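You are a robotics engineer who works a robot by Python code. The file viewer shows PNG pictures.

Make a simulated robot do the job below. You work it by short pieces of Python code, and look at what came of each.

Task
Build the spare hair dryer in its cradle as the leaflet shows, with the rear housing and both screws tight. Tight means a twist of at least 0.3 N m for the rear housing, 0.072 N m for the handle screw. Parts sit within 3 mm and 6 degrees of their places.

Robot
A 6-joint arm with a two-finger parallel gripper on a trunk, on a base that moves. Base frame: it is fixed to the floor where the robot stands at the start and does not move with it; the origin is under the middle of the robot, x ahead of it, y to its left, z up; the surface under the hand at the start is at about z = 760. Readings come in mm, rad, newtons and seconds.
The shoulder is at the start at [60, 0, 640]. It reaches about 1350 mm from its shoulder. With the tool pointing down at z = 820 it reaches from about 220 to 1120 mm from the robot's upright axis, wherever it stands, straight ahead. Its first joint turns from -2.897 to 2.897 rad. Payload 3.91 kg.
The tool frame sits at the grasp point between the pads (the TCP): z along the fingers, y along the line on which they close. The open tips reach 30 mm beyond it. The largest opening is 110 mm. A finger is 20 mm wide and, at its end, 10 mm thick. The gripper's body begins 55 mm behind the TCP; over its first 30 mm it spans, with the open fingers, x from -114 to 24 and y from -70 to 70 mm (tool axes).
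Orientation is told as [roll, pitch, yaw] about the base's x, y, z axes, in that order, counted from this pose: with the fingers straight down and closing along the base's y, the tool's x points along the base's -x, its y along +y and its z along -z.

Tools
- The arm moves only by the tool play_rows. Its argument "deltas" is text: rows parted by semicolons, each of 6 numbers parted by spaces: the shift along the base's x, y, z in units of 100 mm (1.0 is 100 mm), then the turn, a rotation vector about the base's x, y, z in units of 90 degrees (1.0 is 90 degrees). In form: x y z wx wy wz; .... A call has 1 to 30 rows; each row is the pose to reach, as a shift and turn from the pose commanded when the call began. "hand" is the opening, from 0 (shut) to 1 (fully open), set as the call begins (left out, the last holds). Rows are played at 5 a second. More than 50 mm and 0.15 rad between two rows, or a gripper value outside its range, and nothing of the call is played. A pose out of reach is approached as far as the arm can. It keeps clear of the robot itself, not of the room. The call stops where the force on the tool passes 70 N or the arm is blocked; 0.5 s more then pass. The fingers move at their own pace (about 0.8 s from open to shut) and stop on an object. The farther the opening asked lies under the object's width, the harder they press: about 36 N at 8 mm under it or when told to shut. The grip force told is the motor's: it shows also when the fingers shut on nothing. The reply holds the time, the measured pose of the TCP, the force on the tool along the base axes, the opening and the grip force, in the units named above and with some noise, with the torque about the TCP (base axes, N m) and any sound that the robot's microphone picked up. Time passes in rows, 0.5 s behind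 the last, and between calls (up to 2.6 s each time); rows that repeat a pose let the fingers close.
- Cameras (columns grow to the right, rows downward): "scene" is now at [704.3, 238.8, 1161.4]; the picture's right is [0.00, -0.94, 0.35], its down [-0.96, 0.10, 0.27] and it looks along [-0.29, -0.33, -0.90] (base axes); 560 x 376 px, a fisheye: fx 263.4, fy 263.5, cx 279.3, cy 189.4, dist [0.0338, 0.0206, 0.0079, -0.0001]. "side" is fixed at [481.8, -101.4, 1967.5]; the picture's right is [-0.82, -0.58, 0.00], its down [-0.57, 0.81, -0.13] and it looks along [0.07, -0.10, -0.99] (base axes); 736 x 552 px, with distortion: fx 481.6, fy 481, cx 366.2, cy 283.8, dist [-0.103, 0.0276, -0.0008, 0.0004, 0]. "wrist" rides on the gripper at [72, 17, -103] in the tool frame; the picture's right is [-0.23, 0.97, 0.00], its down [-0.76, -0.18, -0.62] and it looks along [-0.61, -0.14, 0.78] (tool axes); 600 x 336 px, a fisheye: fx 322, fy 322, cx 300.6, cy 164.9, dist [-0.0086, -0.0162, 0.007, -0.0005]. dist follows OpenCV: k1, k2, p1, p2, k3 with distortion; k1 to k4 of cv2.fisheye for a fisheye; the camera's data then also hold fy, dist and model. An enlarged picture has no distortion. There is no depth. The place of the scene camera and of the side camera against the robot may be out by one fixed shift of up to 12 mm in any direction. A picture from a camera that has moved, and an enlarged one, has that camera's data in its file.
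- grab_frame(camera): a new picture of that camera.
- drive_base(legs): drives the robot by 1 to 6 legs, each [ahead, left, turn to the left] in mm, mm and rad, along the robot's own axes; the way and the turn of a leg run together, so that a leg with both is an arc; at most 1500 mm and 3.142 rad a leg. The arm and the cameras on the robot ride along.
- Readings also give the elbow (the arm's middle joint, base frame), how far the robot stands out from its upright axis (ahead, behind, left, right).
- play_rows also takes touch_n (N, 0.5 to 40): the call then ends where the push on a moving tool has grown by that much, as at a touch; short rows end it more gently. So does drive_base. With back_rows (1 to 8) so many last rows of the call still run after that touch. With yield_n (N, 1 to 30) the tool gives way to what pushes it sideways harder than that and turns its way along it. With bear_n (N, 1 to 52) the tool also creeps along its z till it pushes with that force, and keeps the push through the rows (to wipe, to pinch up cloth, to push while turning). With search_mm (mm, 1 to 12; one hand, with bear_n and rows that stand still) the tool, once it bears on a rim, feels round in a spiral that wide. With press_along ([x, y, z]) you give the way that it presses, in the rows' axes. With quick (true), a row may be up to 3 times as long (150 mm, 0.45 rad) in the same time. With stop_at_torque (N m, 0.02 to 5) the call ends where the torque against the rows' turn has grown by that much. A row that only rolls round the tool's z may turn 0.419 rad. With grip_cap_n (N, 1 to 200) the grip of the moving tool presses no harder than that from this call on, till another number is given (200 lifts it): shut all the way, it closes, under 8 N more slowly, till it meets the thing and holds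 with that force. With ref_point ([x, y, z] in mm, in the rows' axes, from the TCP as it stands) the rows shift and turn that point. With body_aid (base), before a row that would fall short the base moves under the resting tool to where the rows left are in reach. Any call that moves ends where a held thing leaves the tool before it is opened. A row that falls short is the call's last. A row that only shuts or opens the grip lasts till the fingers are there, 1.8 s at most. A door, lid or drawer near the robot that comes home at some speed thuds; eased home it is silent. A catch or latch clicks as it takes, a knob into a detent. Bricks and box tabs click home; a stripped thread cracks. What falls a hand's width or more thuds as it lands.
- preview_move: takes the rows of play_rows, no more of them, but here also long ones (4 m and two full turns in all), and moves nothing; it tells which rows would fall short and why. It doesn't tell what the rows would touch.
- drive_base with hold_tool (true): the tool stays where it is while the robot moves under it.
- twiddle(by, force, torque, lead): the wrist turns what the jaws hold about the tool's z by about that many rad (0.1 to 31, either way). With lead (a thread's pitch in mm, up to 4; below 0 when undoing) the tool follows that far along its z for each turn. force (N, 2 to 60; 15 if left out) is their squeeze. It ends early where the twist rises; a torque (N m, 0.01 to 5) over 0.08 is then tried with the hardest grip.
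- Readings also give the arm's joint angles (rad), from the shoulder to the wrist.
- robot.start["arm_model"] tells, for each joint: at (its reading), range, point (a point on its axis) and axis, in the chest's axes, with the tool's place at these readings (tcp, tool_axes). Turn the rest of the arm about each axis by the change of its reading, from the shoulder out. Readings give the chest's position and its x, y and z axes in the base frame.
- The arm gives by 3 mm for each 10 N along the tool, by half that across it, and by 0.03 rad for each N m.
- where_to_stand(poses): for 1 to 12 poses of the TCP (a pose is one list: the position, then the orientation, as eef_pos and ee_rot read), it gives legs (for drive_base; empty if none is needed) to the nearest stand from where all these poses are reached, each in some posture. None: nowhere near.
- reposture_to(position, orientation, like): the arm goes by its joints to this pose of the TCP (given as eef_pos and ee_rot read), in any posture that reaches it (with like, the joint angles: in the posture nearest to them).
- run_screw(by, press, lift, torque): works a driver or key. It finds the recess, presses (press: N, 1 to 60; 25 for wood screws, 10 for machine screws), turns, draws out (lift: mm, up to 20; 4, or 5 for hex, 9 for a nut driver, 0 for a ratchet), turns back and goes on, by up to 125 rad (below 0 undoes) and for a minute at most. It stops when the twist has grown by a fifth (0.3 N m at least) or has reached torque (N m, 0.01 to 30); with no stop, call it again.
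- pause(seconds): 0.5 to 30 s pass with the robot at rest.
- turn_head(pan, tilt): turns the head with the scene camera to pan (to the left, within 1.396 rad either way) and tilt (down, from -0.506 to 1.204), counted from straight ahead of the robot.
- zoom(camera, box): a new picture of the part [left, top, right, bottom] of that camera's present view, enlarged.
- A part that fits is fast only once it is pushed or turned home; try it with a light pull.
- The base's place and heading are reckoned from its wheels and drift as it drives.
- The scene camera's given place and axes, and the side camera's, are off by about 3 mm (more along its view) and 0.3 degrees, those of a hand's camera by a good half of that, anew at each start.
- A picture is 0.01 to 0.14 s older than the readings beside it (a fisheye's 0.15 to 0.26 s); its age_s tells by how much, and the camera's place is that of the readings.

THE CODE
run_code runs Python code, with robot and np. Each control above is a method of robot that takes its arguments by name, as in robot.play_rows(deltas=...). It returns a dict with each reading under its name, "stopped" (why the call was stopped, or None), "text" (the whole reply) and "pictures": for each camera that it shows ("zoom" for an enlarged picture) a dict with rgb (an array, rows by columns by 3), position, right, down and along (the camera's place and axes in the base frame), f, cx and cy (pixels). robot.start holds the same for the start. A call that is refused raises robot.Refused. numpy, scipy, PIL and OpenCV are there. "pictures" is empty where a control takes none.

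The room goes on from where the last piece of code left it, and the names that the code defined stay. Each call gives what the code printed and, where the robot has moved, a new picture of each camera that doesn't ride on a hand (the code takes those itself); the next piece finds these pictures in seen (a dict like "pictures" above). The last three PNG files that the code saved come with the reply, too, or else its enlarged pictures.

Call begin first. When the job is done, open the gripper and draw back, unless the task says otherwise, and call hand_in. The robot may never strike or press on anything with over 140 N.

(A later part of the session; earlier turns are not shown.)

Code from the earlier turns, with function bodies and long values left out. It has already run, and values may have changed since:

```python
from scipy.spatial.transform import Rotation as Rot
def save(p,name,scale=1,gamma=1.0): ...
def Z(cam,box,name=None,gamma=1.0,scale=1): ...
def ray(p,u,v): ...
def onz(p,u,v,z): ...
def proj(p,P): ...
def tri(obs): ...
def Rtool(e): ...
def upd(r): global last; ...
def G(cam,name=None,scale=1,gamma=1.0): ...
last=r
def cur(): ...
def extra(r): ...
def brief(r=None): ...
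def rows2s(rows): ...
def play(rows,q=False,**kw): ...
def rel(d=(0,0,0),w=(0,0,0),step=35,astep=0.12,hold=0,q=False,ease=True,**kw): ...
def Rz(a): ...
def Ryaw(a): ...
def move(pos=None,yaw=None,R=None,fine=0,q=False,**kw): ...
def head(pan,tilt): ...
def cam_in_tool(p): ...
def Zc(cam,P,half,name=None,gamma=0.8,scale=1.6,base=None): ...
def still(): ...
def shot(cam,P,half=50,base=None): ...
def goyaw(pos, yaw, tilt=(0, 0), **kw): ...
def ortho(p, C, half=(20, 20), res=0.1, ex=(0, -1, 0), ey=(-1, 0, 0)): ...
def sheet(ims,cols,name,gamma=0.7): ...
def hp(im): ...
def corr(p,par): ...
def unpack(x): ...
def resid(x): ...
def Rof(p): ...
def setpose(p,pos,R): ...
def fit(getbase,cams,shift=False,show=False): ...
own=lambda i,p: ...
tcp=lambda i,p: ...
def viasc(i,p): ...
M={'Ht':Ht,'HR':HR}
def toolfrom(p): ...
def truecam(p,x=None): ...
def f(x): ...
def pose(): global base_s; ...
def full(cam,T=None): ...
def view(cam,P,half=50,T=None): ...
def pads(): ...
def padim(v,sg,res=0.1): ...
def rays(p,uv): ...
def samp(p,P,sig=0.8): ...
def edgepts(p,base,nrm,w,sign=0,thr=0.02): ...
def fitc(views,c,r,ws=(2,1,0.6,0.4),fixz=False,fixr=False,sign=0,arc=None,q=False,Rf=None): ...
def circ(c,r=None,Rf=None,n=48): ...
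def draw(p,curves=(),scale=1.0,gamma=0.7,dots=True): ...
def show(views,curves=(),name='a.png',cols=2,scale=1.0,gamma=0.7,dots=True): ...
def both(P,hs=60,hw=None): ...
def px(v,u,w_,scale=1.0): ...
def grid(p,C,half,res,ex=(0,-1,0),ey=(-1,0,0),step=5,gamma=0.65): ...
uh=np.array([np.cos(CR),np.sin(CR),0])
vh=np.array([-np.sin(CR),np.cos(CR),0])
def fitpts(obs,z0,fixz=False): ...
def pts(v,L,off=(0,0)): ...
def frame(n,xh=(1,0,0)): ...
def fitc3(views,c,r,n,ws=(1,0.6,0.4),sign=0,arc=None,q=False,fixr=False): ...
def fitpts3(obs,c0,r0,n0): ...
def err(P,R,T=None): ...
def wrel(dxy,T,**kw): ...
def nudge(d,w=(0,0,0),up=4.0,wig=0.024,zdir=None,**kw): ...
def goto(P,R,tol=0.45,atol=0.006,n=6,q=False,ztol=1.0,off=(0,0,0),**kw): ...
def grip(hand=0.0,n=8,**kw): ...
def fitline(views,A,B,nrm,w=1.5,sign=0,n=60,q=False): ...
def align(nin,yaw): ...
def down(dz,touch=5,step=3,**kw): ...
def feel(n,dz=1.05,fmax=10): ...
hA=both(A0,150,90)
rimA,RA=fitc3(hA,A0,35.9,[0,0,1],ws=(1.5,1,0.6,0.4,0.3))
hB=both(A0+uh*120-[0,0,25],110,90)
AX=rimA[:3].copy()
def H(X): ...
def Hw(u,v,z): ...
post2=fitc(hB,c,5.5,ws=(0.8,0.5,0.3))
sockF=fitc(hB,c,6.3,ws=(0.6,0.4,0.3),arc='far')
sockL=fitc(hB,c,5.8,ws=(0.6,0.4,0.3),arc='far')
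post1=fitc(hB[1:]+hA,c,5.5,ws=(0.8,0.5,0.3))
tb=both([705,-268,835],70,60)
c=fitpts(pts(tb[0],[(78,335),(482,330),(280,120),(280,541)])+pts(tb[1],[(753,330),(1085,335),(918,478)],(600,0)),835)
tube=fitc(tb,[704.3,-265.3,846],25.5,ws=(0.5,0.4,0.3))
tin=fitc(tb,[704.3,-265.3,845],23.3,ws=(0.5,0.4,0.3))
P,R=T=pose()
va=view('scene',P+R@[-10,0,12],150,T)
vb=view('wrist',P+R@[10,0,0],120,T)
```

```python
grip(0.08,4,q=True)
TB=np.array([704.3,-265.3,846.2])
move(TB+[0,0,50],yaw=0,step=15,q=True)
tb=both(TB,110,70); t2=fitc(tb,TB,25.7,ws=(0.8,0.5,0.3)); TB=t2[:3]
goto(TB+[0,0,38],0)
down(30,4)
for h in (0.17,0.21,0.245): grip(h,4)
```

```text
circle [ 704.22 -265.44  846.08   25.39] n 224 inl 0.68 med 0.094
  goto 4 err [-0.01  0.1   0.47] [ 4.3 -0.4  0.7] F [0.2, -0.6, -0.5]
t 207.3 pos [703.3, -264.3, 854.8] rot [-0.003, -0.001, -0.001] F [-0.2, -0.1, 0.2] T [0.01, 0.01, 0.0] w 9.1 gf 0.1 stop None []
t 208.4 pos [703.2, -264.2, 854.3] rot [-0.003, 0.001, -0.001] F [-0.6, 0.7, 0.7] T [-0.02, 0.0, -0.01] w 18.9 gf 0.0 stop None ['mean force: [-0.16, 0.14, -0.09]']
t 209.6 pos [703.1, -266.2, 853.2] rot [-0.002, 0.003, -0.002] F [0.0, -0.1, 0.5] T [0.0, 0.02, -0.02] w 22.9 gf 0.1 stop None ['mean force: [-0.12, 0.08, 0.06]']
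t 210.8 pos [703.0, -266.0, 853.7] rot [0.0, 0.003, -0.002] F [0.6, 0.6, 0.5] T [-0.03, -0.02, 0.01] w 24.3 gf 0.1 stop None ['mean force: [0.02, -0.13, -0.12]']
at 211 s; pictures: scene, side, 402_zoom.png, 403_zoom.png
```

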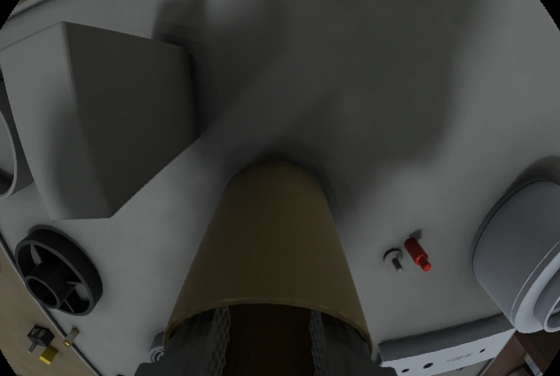

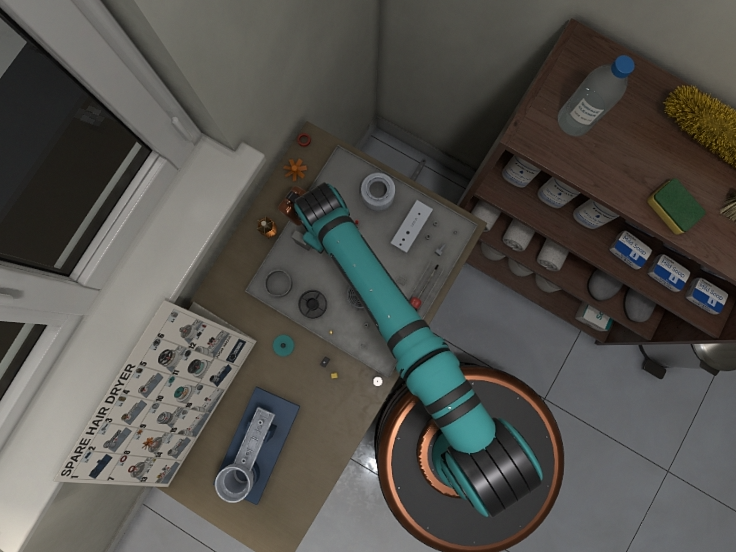

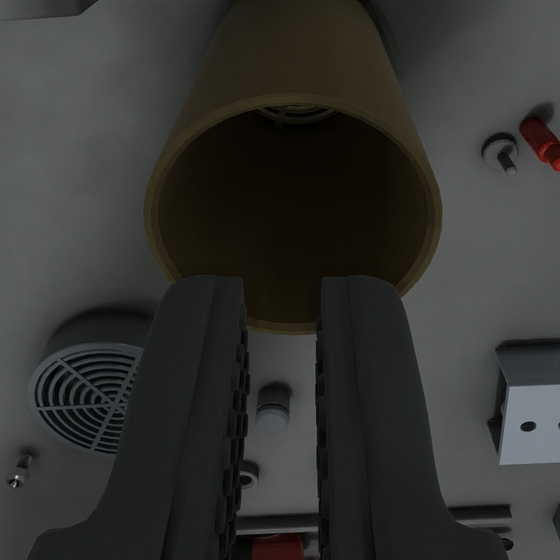

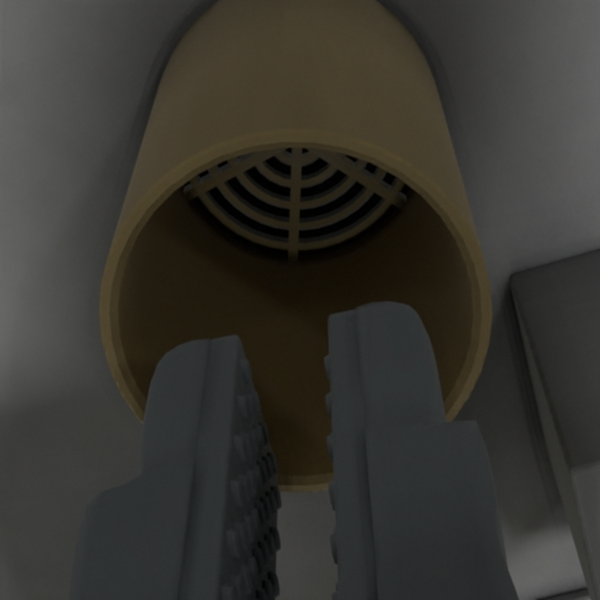

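```python
grip(0.285,4)
def inhand(c,r,n=(0,0,-1),hs=188,hw=110,ws=(1.5,1,0.6,0.4),three=True,**kw):
    T=pose(); C=T[0]+T[1]@np.array(c,float); vs=[view('scene',C,hs,T),view('wrist',C,hw,T)]
    if three: x,Rf=fitc3(vs,C,r,T[1]@np.array(n,float),ws=ws,**kw)
    else: Rf=frame(T[1]@np.array(n,float)); x=fitc(vs,C,r,ws=ws,Rf=Rf,**kw)
    h=T[1].T@(x[:3]-T[0]); nn=T[1].T@Rf[:,2]; print('in hand',h,(nn*1000).round(1)); return h,nn,vs,x,Rf
h_,n_,vs,x_,Rf_=inhand([0,0,8],25.5,three=False)
rel([0,0,10],step=4,hold=3)
h_,n_,vs,x_,Rf_=inhand(h_,25.5,three=False)
show(vs,[circ(x_,None,Rf_),circ(x_[:3]-Rf_[:,2]*80,25.5,Rf_)])
```

```text
t 216.6 pos [702.6, -265.9, 853.3] rot [0.0, -0.004, -0.001] F [-0.1, -0.4, 0.1] T [-0.02, 0.02, -0.02] w 25.5 gf 0.0 stop None ['mean force: [0.04, 0.03, 0.12]']
circle [ 703.53 -265.05  846.37   24.94] n 232 inl 0.7 med 0.091
in hand [-0.35  0.07  7.46] [    0.    -0. -1000.]
t 218.3 pos [703.8, -265.3, 863.3] rot [0.0, -0.004, -0.001] F [0.2, 0.5, -0.3] T [-0.01, -0.01, 0.02] w 25.5 gf 0.1 stop None ['mean force: [0.23, 0.07, 0.3]']
circle [ 704.13 -264.48  855.93   24.93] n 236 inl 0.68 med 0.089
in hand [-0.34  0.05  7.48] [   -0.    -0. -1000.]
at 218 s; pictures: scene, side, a.png
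```

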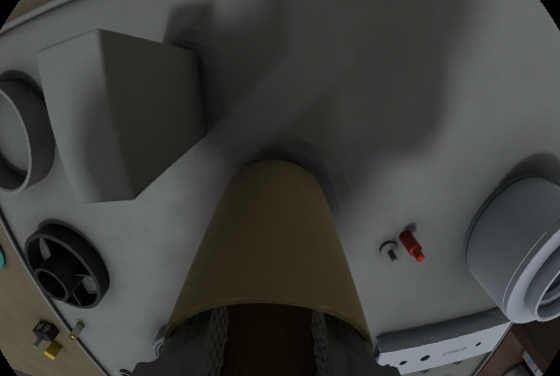

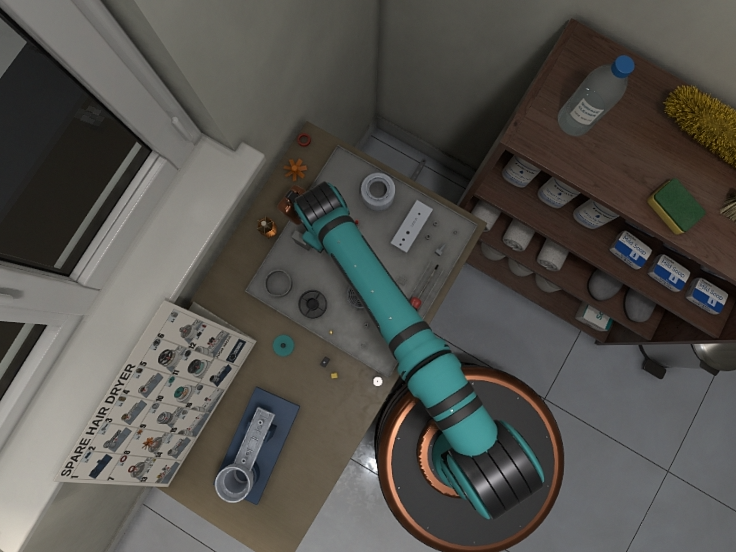

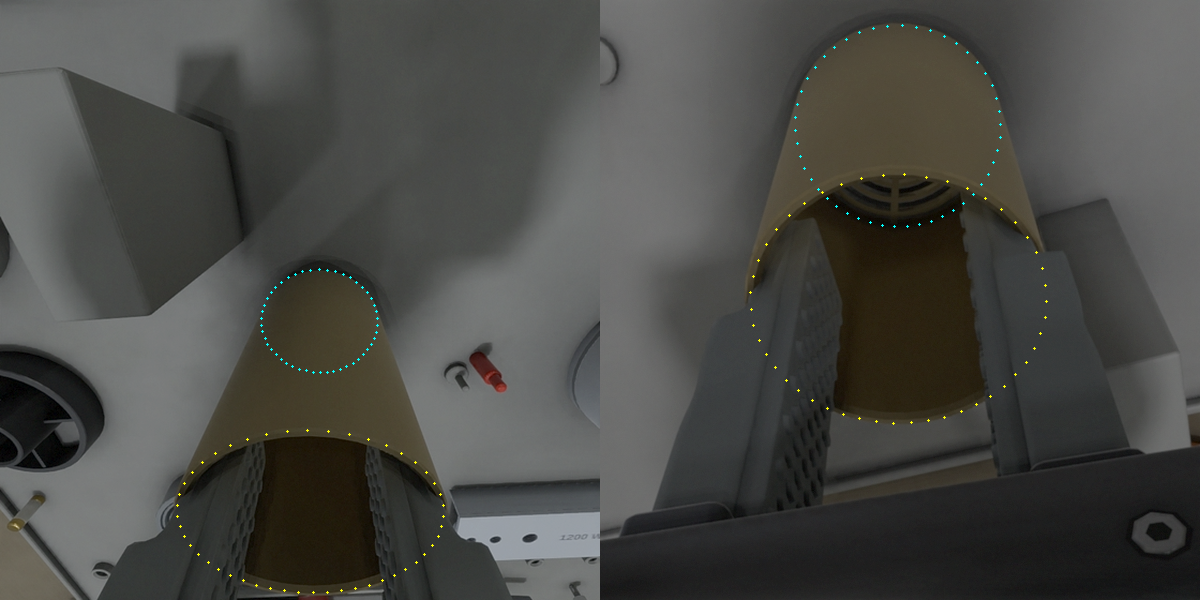

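```python
rel([0,0,20],step=8,hold=8,q=True)
h_,n_,vs,x_,Rf_=inhand(h_,25,three=False)
assert abs(h_[2]-7.5)<0.5
move([None,None,1005],step=20,q=True)
move([560,60,1005],step=25,q=True)
move([AX[0]-30,AX[1],1000],yaw=0,step=25,hold=2)
h_,n_,vs,x_,Rf_=inhand(h_,25,three=False)
vv=both(AX,110,80); rimB=fitc(vv,AX,35.9,ws=(1.5,0.8,0.4))
show(vv,[circ(rimB)])
```

```text
circle [ 703.24 -264.93  876.23   24.45] n 232 inl 0.74 med 0.068
in hand [0.25 0.1  7.39] [   -0.    -0. -1000.]
t 231.7 pos [517.2, 318.1, 1001.3] rot [-0.002, 0.003, 0.0] F [0.6, 0.6, -0.1] T [-0.01, 0.03, -0.05] w 25.6 gf 0.1 stop None ['mean force: [0.12, 0.18, 0.07]']
circle [516.11 318.98 994.15  24.52] n 234 inl 0.67 med 0.103
in hand [-0.27  0.01  6.94] [   -0.    -0. -1000.]
circle [544.3  317.54 882.05  35.63] n 233 inl 0.7 med 0.085
at 232 s; pictures: scene, side, a.png
```

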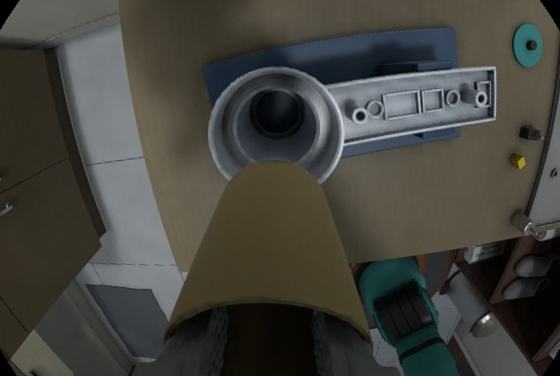

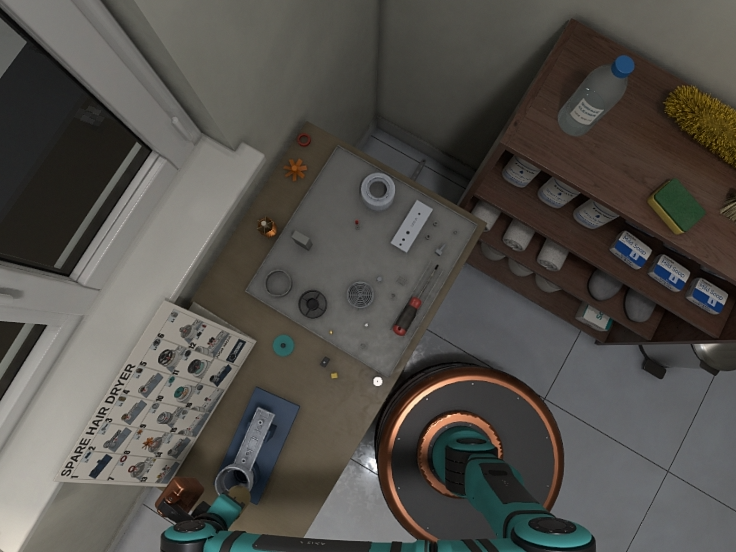

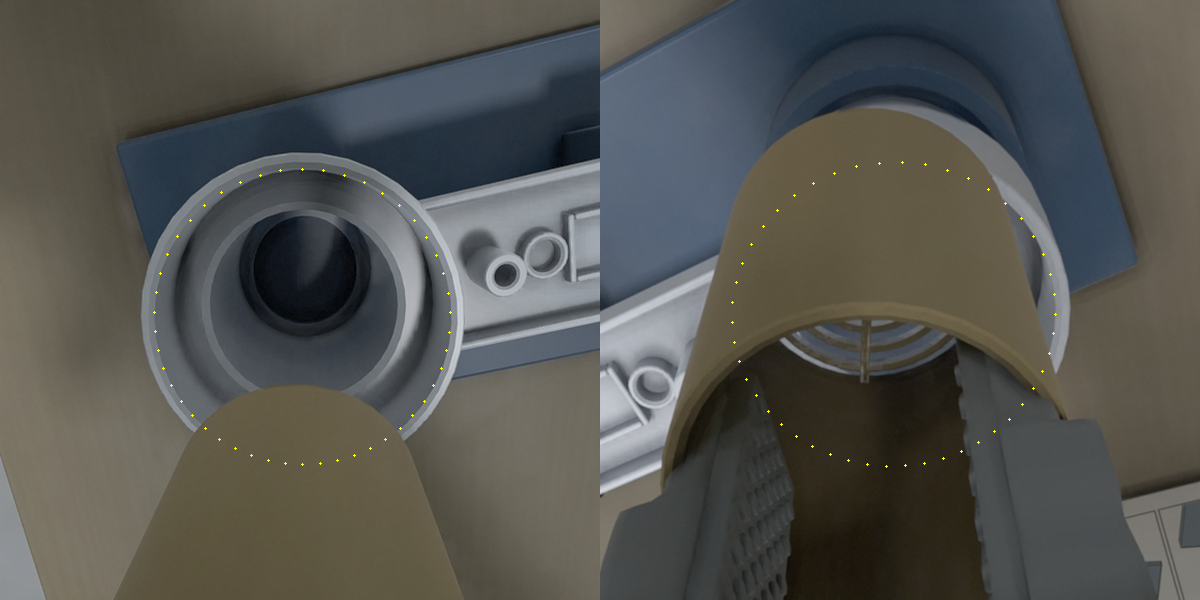

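```python
AX=np.array([544.45,317.65,881.8])
goto([AX[0],AX[1],895],0,off=[0,0,87.5],n=1,q=True)
goto([AX[0],AX[1],866],0,off=[0,0,87.5])
r=down(60,4)
if not r['stopped']: r=down(40,5,step=2)
T=pose();print('top',T[0]+T[1]@[0,0,7.5])
```

```text
goto 6 err [-0.32  0.01  0.34] [-3.6  1.9  1.4] F [-1.0, 0.3, 0.0]
t 243.3 pos [542.9, 317.7, 892.8] rot [0.002, -0.001, -0.004] F [-0.3, 0.3, -0.8] T [0.0, 0.02, -0.01] w 25.5 gf 0.1 stop None []
t 247.4 pos [543.5, 318.1, 865.0] rot [0.002, -0.001, -0.004] F [0.1, 0.8, 2.0] T [-0.04, 0.01, 0.0] w 25.5 gf 0.0 stop stopped in row 18: the force on the tool changed by as much as was asked; the commanded pose now lies on the row's line, as far along as the tool got ["stopped in row 18: the force on the tool changed by as much as was asked; the commanded pose now lies on the row's line, as far along as the tool got"]
top [544.18 317.67 856.32]
at 247 s; pictures: scene, side
```

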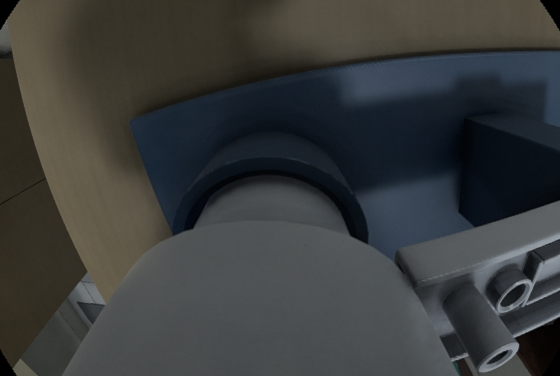

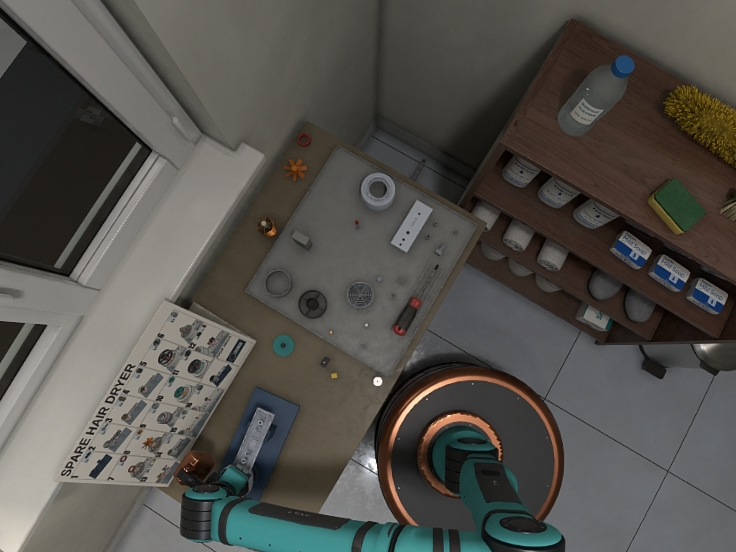

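```python
def extra(r):
    std=('time_s','eef_pos','ee_rot','wrist_force','torque:','grip_width','gripper_force','joint angles','elbow','joints allow','robot x','stands out','chest ','head pan','stopped in row')
    return [l for l in r['text'].split('\n') if l.strip() and not l.startswith(std)]
def brief(r=None):
    r=r or last; s=r.get('stopped')
    print('t',r.get('time_s'),'pos',r.get('eef_pos'),'rot',r.get('ee_rot'),'F',r.get('wrist_force'),'T',r.get('torque'),'w',r.get('grip_width'),'gf',r.get('gripper_force'),'STOP '+s[:70] if s else '',extra(r))
feel(3,fmax=6)
rel([0,0,2],q=True)
grip(0.1,5)
rel([0,0,80],step=15,hold=2)
vv=both([AX[0],AX[1],856],110,80); c=fitc(vv,[AX[0],AX[1],855.5],23.4,ws=(1.2,0.6,0.3),arc='far')
show(vv,[circ(c)])
```

```text
[543.9, 318.0, 865.0] [-1.13, 0.42, 3.83] [-0.04, 0.1, -0.03] [] None
[543.8, 317.9, 865.0] [0.34, 0.95, 5.94] [-0.05, 0.07, -0.03] [] None
[543.8, 317.9, 865.0] [0.76, 1.24, 8.51] [-0.05, 0.11, 0.02] [] None
t 252.0 pos [543.3, 317.6, 861.5] rot [0.002, 0.003, -0.001] F [-0.1, -1.2, 0.2] T [0.01, 0.0, 0.01] w 10.5 gf 0.0  ['mean force: [0.03, 0.06, 0.44]']
t 254.1 pos [545.5, 318.0, 940.4] rot [0.002, 0.003, -0.001] F [0.3, -0.3, 0.1] T [-0.04, -0.02, -0.02] w 10.5 gf 0.1  ['mean force: [-0.07, -0.29, 0.61]']
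circle [544.42 317.87 855.31  23.45] n 128 inl 0.98 med 0.036
at 254 s; pictures: scene, side, a.png
```

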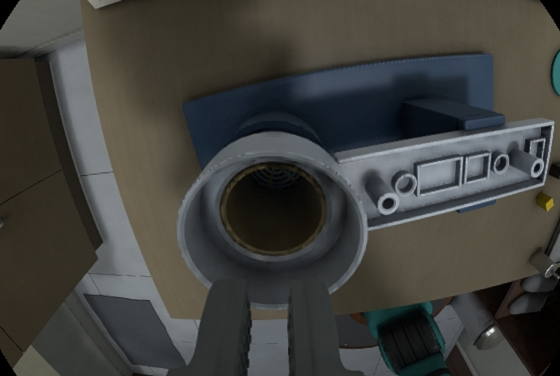

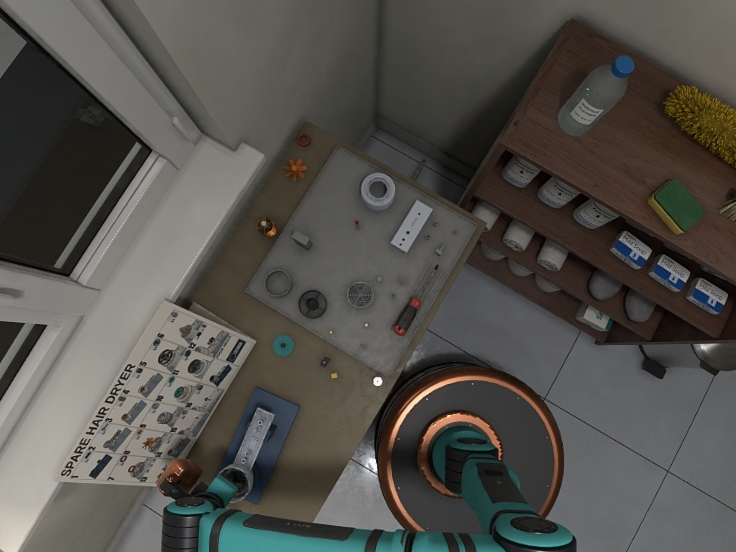

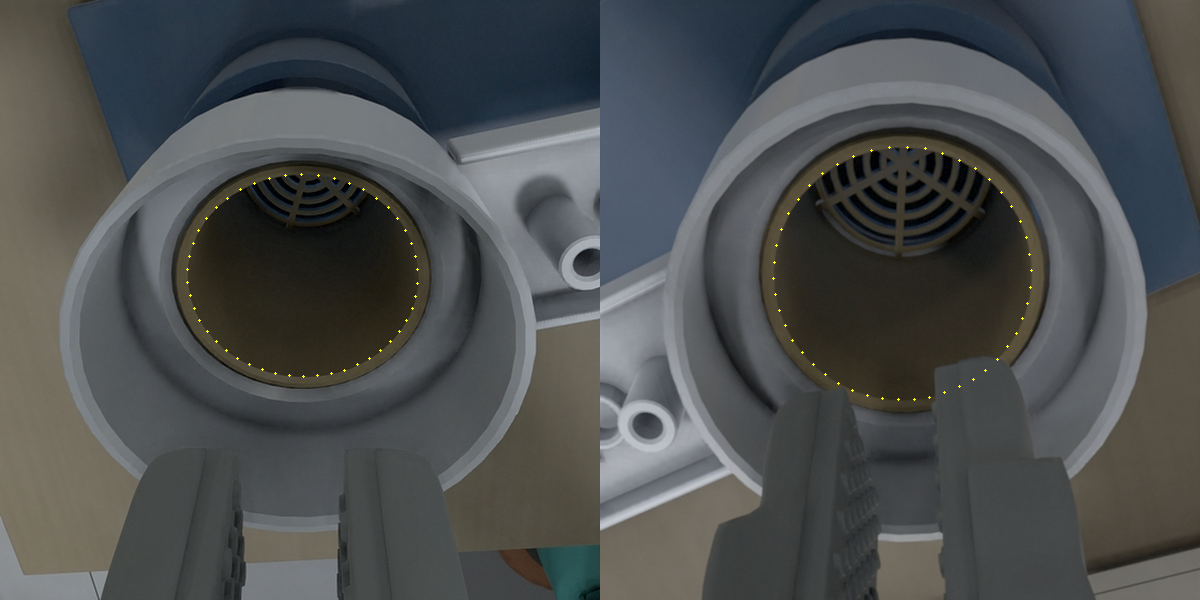

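```python
move([None,None,1020],q=True,hand=1.0)
move([680,-100,1200],yaw=0,q=True)
move([780,-250,1230],yaw=0,hold=2)
T=pose(); s1=full('scene',T); w1=full('wrist',T)
sA=view('scene',[900,-280,950],188,T); wA=view('wrist',[900,-280,950],168,T)
move([800,-420,1230],yaw=0,hold=2)
T=pose(); sB=view('scene',[900,-350,950],188,T); wB=view('wrist',[900,-350,950],168,T)
show([sA,wA,sB,wB])
```

```text
t 262.0 pos [778.9, -251.2, 1229.3] rot [-0.001, -0.001, -0.001] F [0.5, -0.2, -0.4] T [0.03, -0.02, 0.02] w 110.1 gf 0.0  ['mean force: [0.1, -0.32, 0.11]']
t 262.9 pos [783.4, -285.4, 1226.1] rot [-0.001, -0.01, 0.005] F [-0.8, 0.0, 0.4] T [0.0, -0.01, -0.02] w 110.1 gf 0.0  ['out of reach, approached as far as the arm can: row 3 (row 3: joint 5 at its end (1 is at the shoulder); short by 35.0 mm and 0.0 rad)']
at 263 s; pictures: scene, side, a.png
```

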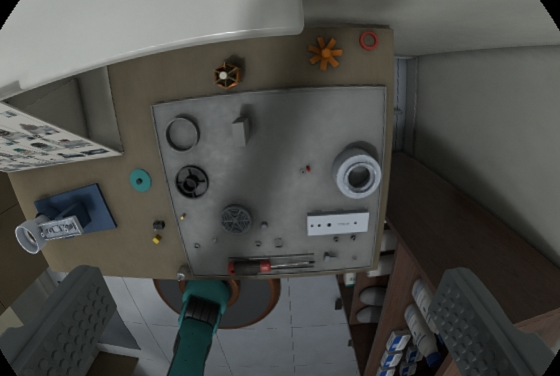

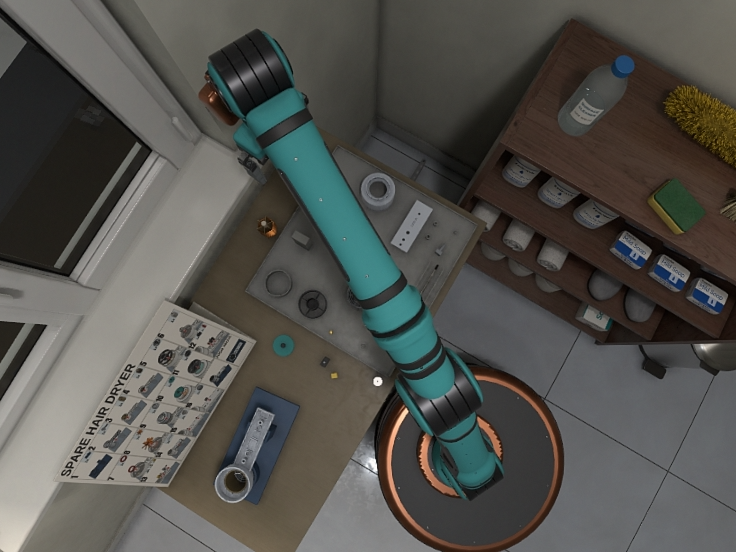

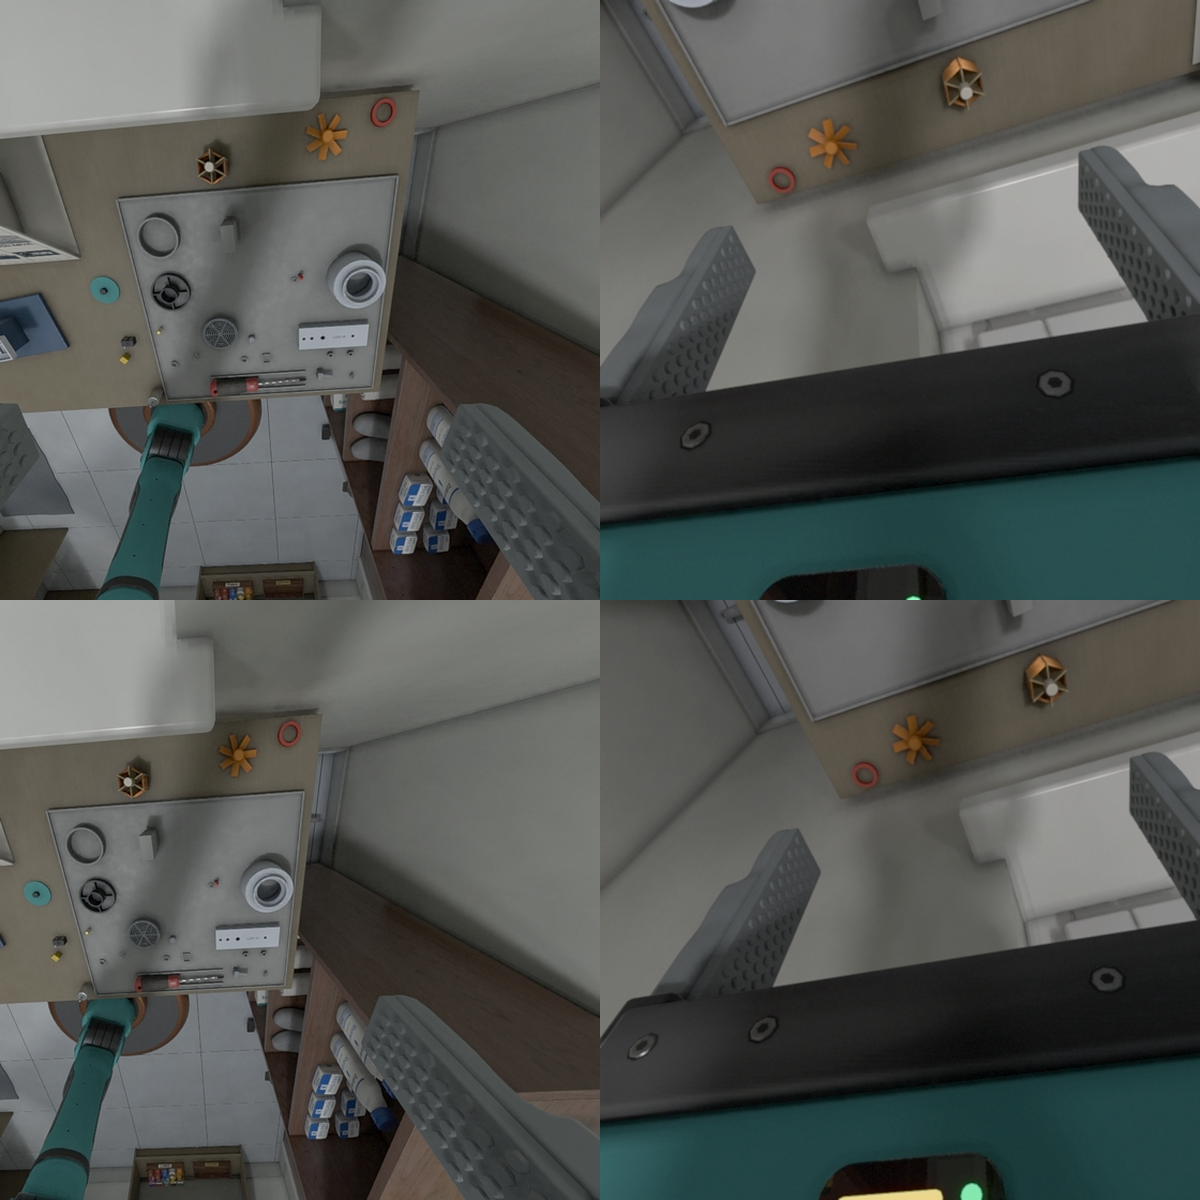

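```python
def t4(nm,a,b,c,d):
    o=[px(v,*x) for v,x in zip((sA,wA,sB,wB),(a,b,c,d)) if x]; X,e=tri(o); print(nm,X,e); return X
sf=t4('sill front corner top',(318,100),(268,222),(214,124),(361,214))
sw=t4('sill at wall',(321,6),(287,270),(213,42),(375,262))
t4('table corner',(416,91),(157,203),(321,114),(240,198))
RG=t4('ring',(384,112),(182,180),(290,133),(266,175))
FN=t4('fan',(328,135),(231,148),(238,155),(313,143))
HT=t4('heater',(209,167),(365,92),(128,182),(451,89))
print('sill edge',onz(*px(sA,2,135),sf[2]),onz(*px(sA,160,122),sf[2]),onz(*px(wA,598,118),sf[2]))
print('sill lower edge',[onz(*px(wA,400,171),z) for z in (sf[2]-20,sf[2]-30,sf[2]-40)])
```

```text
sill front corner top [ 897.77 -309.66  979.91] [0.95, 0.83, 1.19, 0.9]
sill at wall [ 955.76 -307.39  974.25] [1.32, 0.94, 1.41, 1.87]
table corner [ 956.89 -500.45  751.06] [3.85, 0.31, 1.04, 2.88]
ring [ 928.17 -450.19  763.13] [0.47, 1.46, 1.69, 0.37]
fan [ 896.68 -369.95  774.18] [1.51, 1.57, 1.39, 3.03]
heater [ 853.25 -200.81  831.17] [1.74, 0.21, 0.18, 1.68]
sill edge [873.19 -46.19 979.91] [ 882.62 -179.79  979.91] [867.88 -42.4  979.91]
sill lower edge [array([ 886.16, -189.31,  959.91]), array([ 890.97, -188.09,  949.91]), array([ 895.78, -186.88,  939.91])]
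at 263 s; pictures: none, as the robot has not moved
```

```python
move([760,-270,1150],yaw=0,q=True)
move([785,-200,1005],yaw=0,hold=2)
ht=both(HT-[0,0,20],55,55); bl=both([765,-200,810],60,60)
show(ht+bl)
move([790,-400,1005],yaw=0,q=True)
move([815,-410,930],yaw=0,hold=2)
fn=both(FN,40,45); rg=both(RG,35,35)
show(fn+rg,name='b.png')
```

```text
t 266.1 pos [785.0, -199.9, 1006.9] rot [-0.005, 0.001, 0.007] F [0.7, 1.3, -0.1] T [0.02, 0.03, -0.04] w 110.1 gf 0.0  ['mean force: [-0.1, 0.64, -0.44]']
t 269.7 pos [815.3, -406.4, 931.1] rot [0.004, 0.003, -0.003] F [0.4, -0.4, -0.5] T [0.03, 0.0, -0.01] w 110.1 gf 0.0  ['mean force: [0.38, 0.25, -0.03]']
at 270 s; pictures: scene, side, a.png, b.png
```

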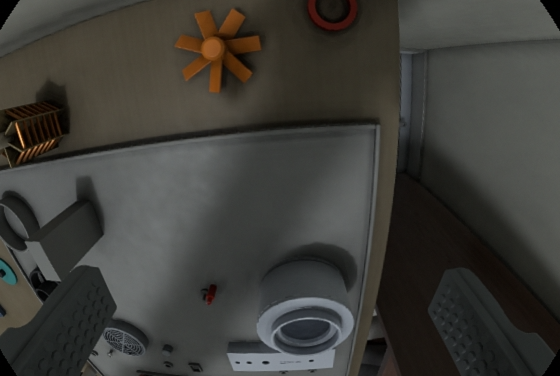

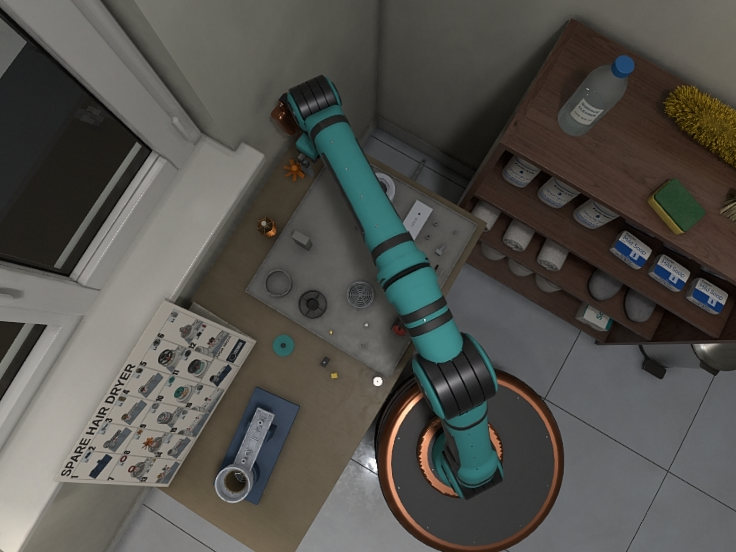

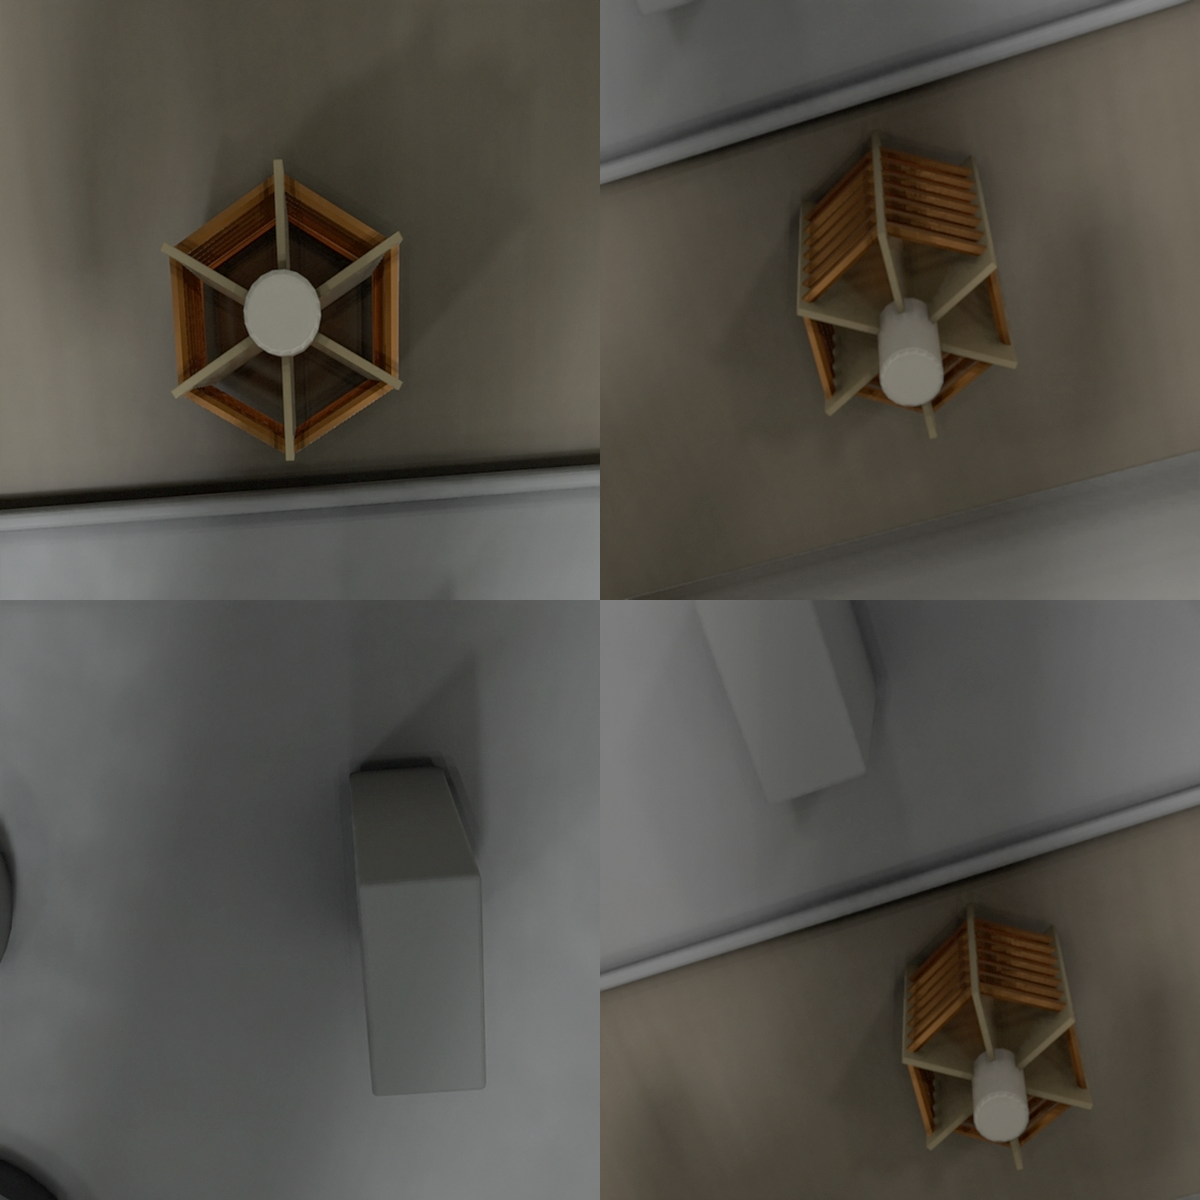

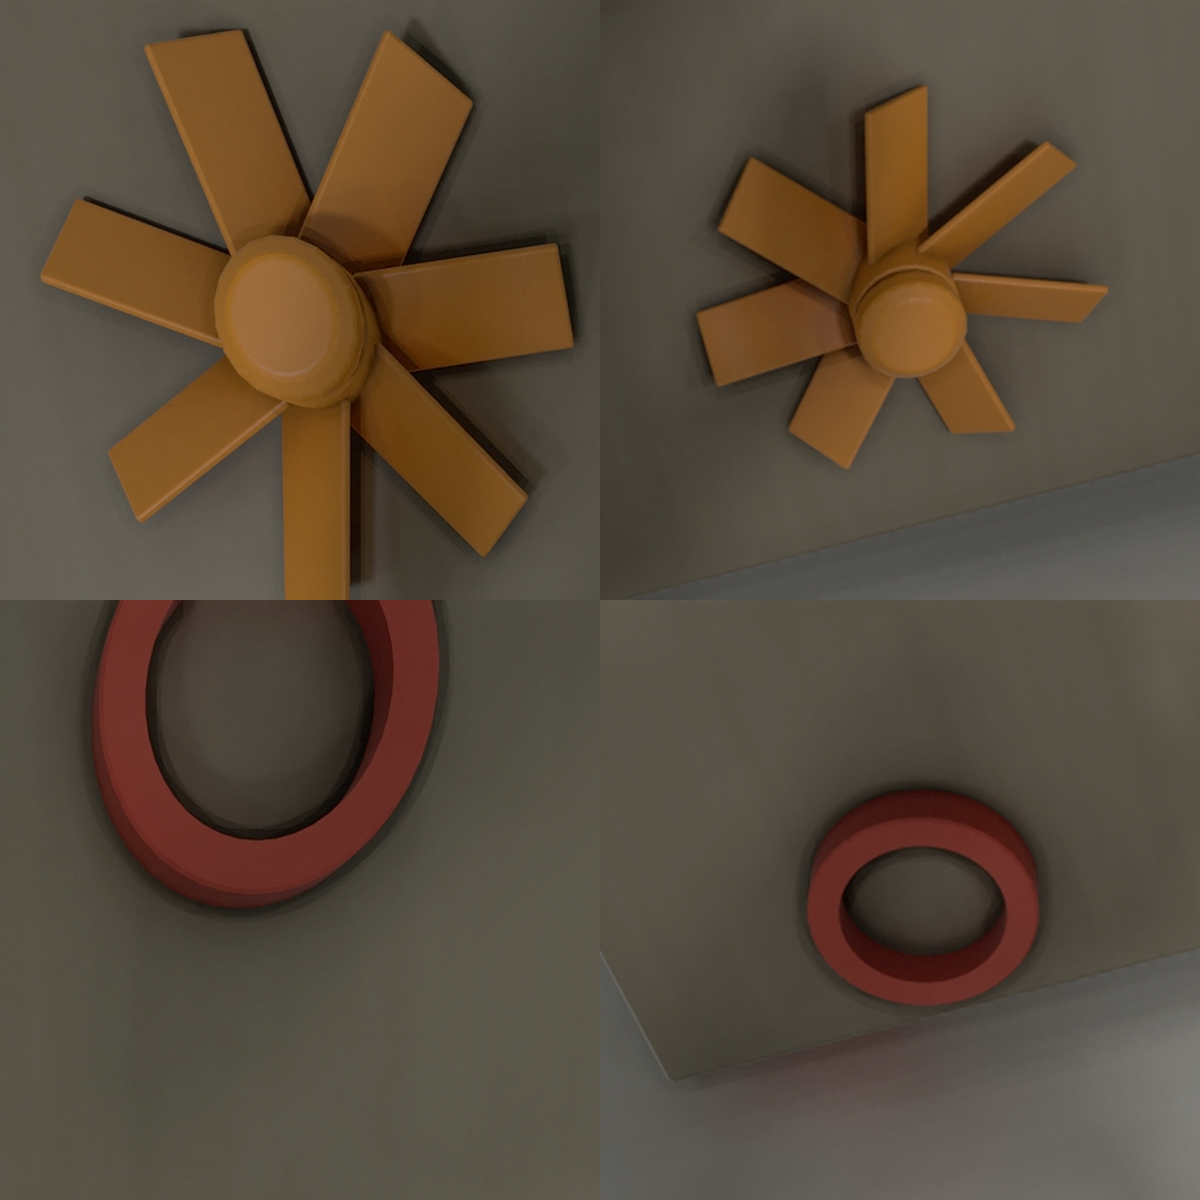

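```python
c,e=tri([px(ht[0],282,312),px(ht[1],312,378)]);print('knob',c,e)
HK=fitc(ht,c,6,ws=(0.6,0.4,0.3),arc='far')
for a_,b_ in [((290,460),(283,238)),((278,161),(333,436)),((400,385),(200,313)),((163,247),(415,357))]:
    X,e=tri([px(ht[0],*a_),px(ht[1],*b_)]);print('fin',X,e,np.linalg.norm((X-HK[:3])[:2]))
for a_,b_ in [((358,884),(266,773)),((481,876),(170,803))]:
    print('block',*tri([px(bl[0],a_[0],a_[1]-600),px(bl[1],b_[0],b_[1]-600)]))
print('table edge on 759',onz(*px(rg[1],72,479),759),onz(*px(rg[1],598,347),759),onz(*px(ht[1],598,450),759))
c,e=tri([px(fn[0],281,313),px(fn[1],311,333)]);print('hub top',c,e)
FH=fitc(fn,c-[0,0,1.5],7.5,ws=(1,0.6,0.3),arc='far')
for a_,b_ in [((42,279),(509,289)),((80,199),(482,323)),((557,243),(118,386)),((574,347),(96,314)),((146,47),(416,428))]:
    X,e=tri([px(fn[0],*a_),px(fn[1],*b_)]);print('blade',X,e,np.linalg.norm((X-FH[:3])[:2]))
c=fitpts(pts(rg[0],[(146,690),(393,660),(250,839),(180,795),(340,795)],(0,600))+pts(rg[1],[(838,910),(1006,912),(920,846),(920,982)],(600,600)),767)
RI=fitc(rg,c[:3],c[3],ws=(0.5,0.3)); RO=fitc(rg,c[:3],c[3]+4.4,ws=(0.8,0.5,0.3),arc='far')
show(fn+rg,[circ(FH),circ(RI),circ(RO),circ([RO[0],RO[1],759,RO[3]])])
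```

```text
knob [ 855.28 -198.25  832.87] [0.04, 0.04]
circle [ 855.15 -198.3   832.82    6.04] n 127 inl 0.98 med 0.036
fin [ 832.78 -199.17  818.71] [0.19, 0.19] 22.39131318471902
fin [ 877.59 -197.33  816.48] [0.06, 0.06] 22.458994856371053
fin [ 844.89 -218.01  817.07] [0.17, 0.17] 22.227764400479394
fin [ 865.66 -178.07  812.53] [0.07, 0.07] 22.787183066441504
block [ 778.59 -209.46  837.45] [0.08, 0.08]
block [ 779.94 -228.94  836.86] [0.45, 0.45]
table edge on 759 [ 956.69 -495.67  759.  ] [ 949.95 -408.64  759.  ] [ 927.9  -136.56  759.  ]
hub top [ 898.06 -366.45  778.44] [0.28, 0.28]
circle [ 897.56 -366.61  778.59    7.9 ] n 126 inl 0.98 med 0.041
blade [ 902.8  -336.25  768.96] [0.24, 0.24] 30.808035724615838
blade [ 911.87 -339.37  762.14] [0.42, 0.42] 30.764001599822052
blade [ 906.25 -396.19  768.8 ] [0.15, 0.15] 30.834345280837628
blade [ 896.45 -397.46  762.68] [0.11, 0.11] 30.869320835092747
blade [ 924.61 -351.64  768.66] [0.26, 0.26] 30.912251586766505
pts [ 928.48 -446.58  767.67   12.33] 0.32
circle [ 927.98 -446.4   768.41   12.33] n 203 inl 1.0 med 0.029
circle [ 928.01 -446.46  767.91   16.96] n 86 inl 0.99 med 0.023
at 270 s; pictures: a.png
```

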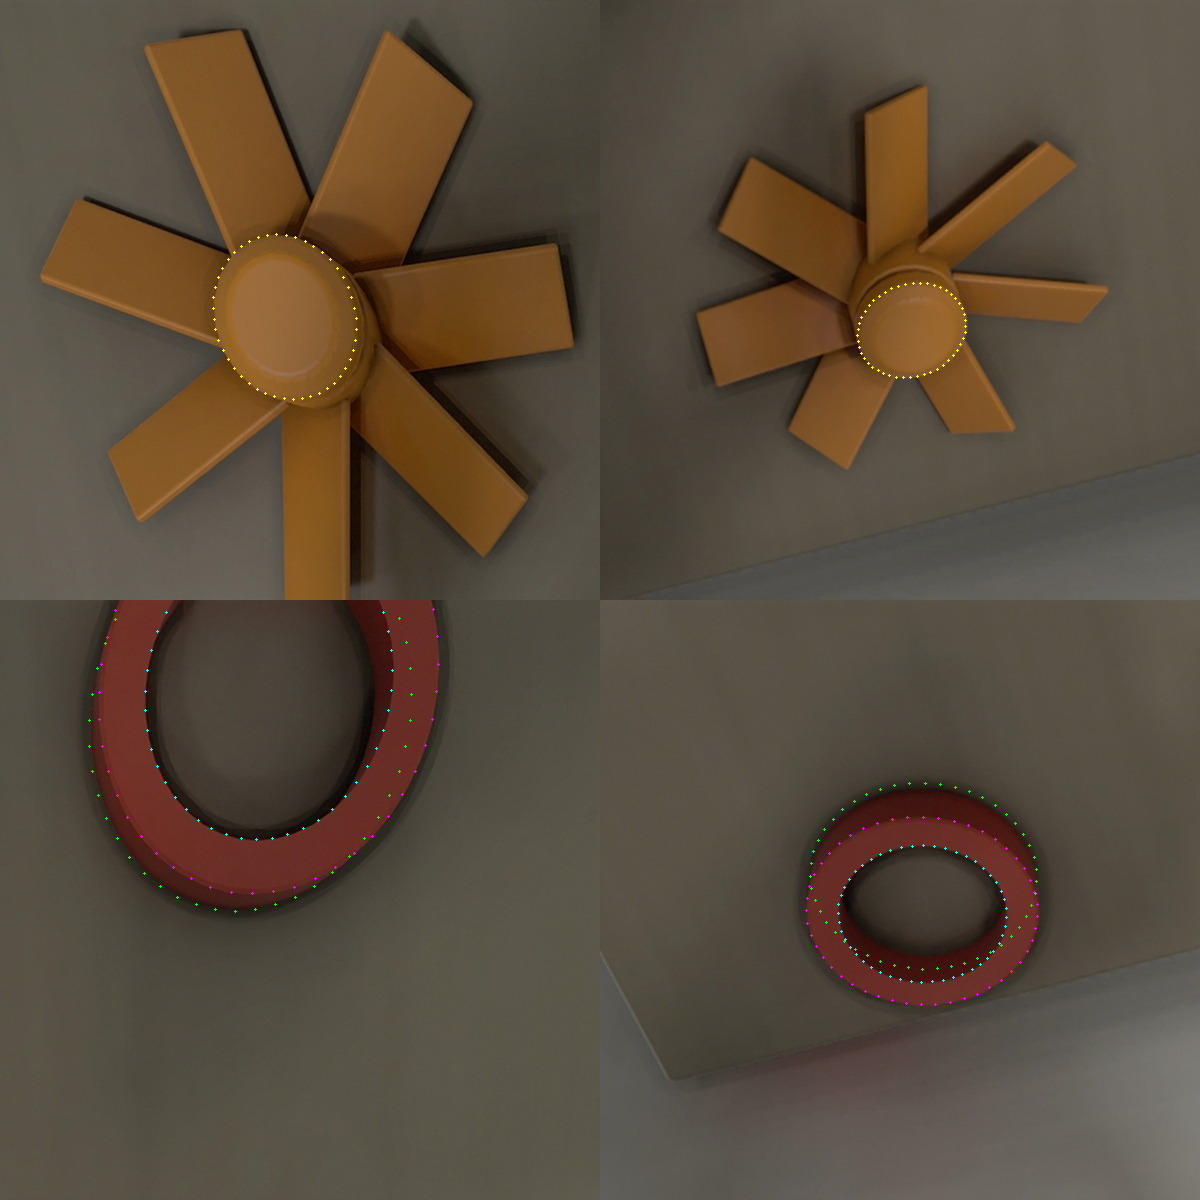

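```python
move([740,-380,1000],yaw=0,q=True)
goyaw([600,-250,1050],-1.5,q=True)
goyaw([600,-250,1050],-3.0,q=True)
still()
H0=(M['Ht'].copy(),M['HR'].copy()); HEADS={}
def head2(pan,tilt):
    T=pose(); e0=(last['eef_pos'],last['joint angles'])
    head(pan,tilt); still(); b=G('scene'); R=Rof(b)
    M['Ht']=R.T@(T[0]-b['position']); M['HR']=R.T@T[1]
    print('cam in tool',-M['HR'].T@M['Ht'],'arm change',np.array(last['eef_pos'])-e0[0],np.array(last['joint angles'])-e0[1])
print('cam in tool',-M['HR'].T@M['Ht'])
head2(-1.38,0.42)
def Rlean(az,th):
    "hand leaning by th toward azimuth az, head side down"
    R=Ryaw(az); return Rot.from_rotvec(-R[:,1]*th*-1).as_matrix()@R
Rl=Rlean(np.radians(-175.2),np.radians(35)); print(Rl)
move([650,-250,1020],R=Rl,hold=2); print(last['joint angles'])
Zc('side',[560,-220,1100],130,'a.png',0.7,1.4)
```

```text
cam in tool [-65.86  -0.03 -26.82]
head [-1.381, 0.422] None []
cam in tool [ -65.83 -101.43 -110.51] arm change [0. 0. 0.] [0. 0. 0. 0. 0. 0. 0.]
[[ 0.82  0.08  0.57]
 [ 0.07 -1.    0.05]
 [ 0.57 -0.   -0.82]]
t 282.8 pos [649.7, -251.4, 1020.1] rot [0.007, 0.612, -3.055] F [-0.2, 0.4, 0.3] T [0.01, 0.02, 0.0] w 110.1 gf 0.0  ['mean force: [0.17, 0.04, -0.15]']
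[0.504, -0.098, 0.0, 1.836, 0.41, 0.913, 2.381]
at 283 s; pictures: scene, side, a.png
```

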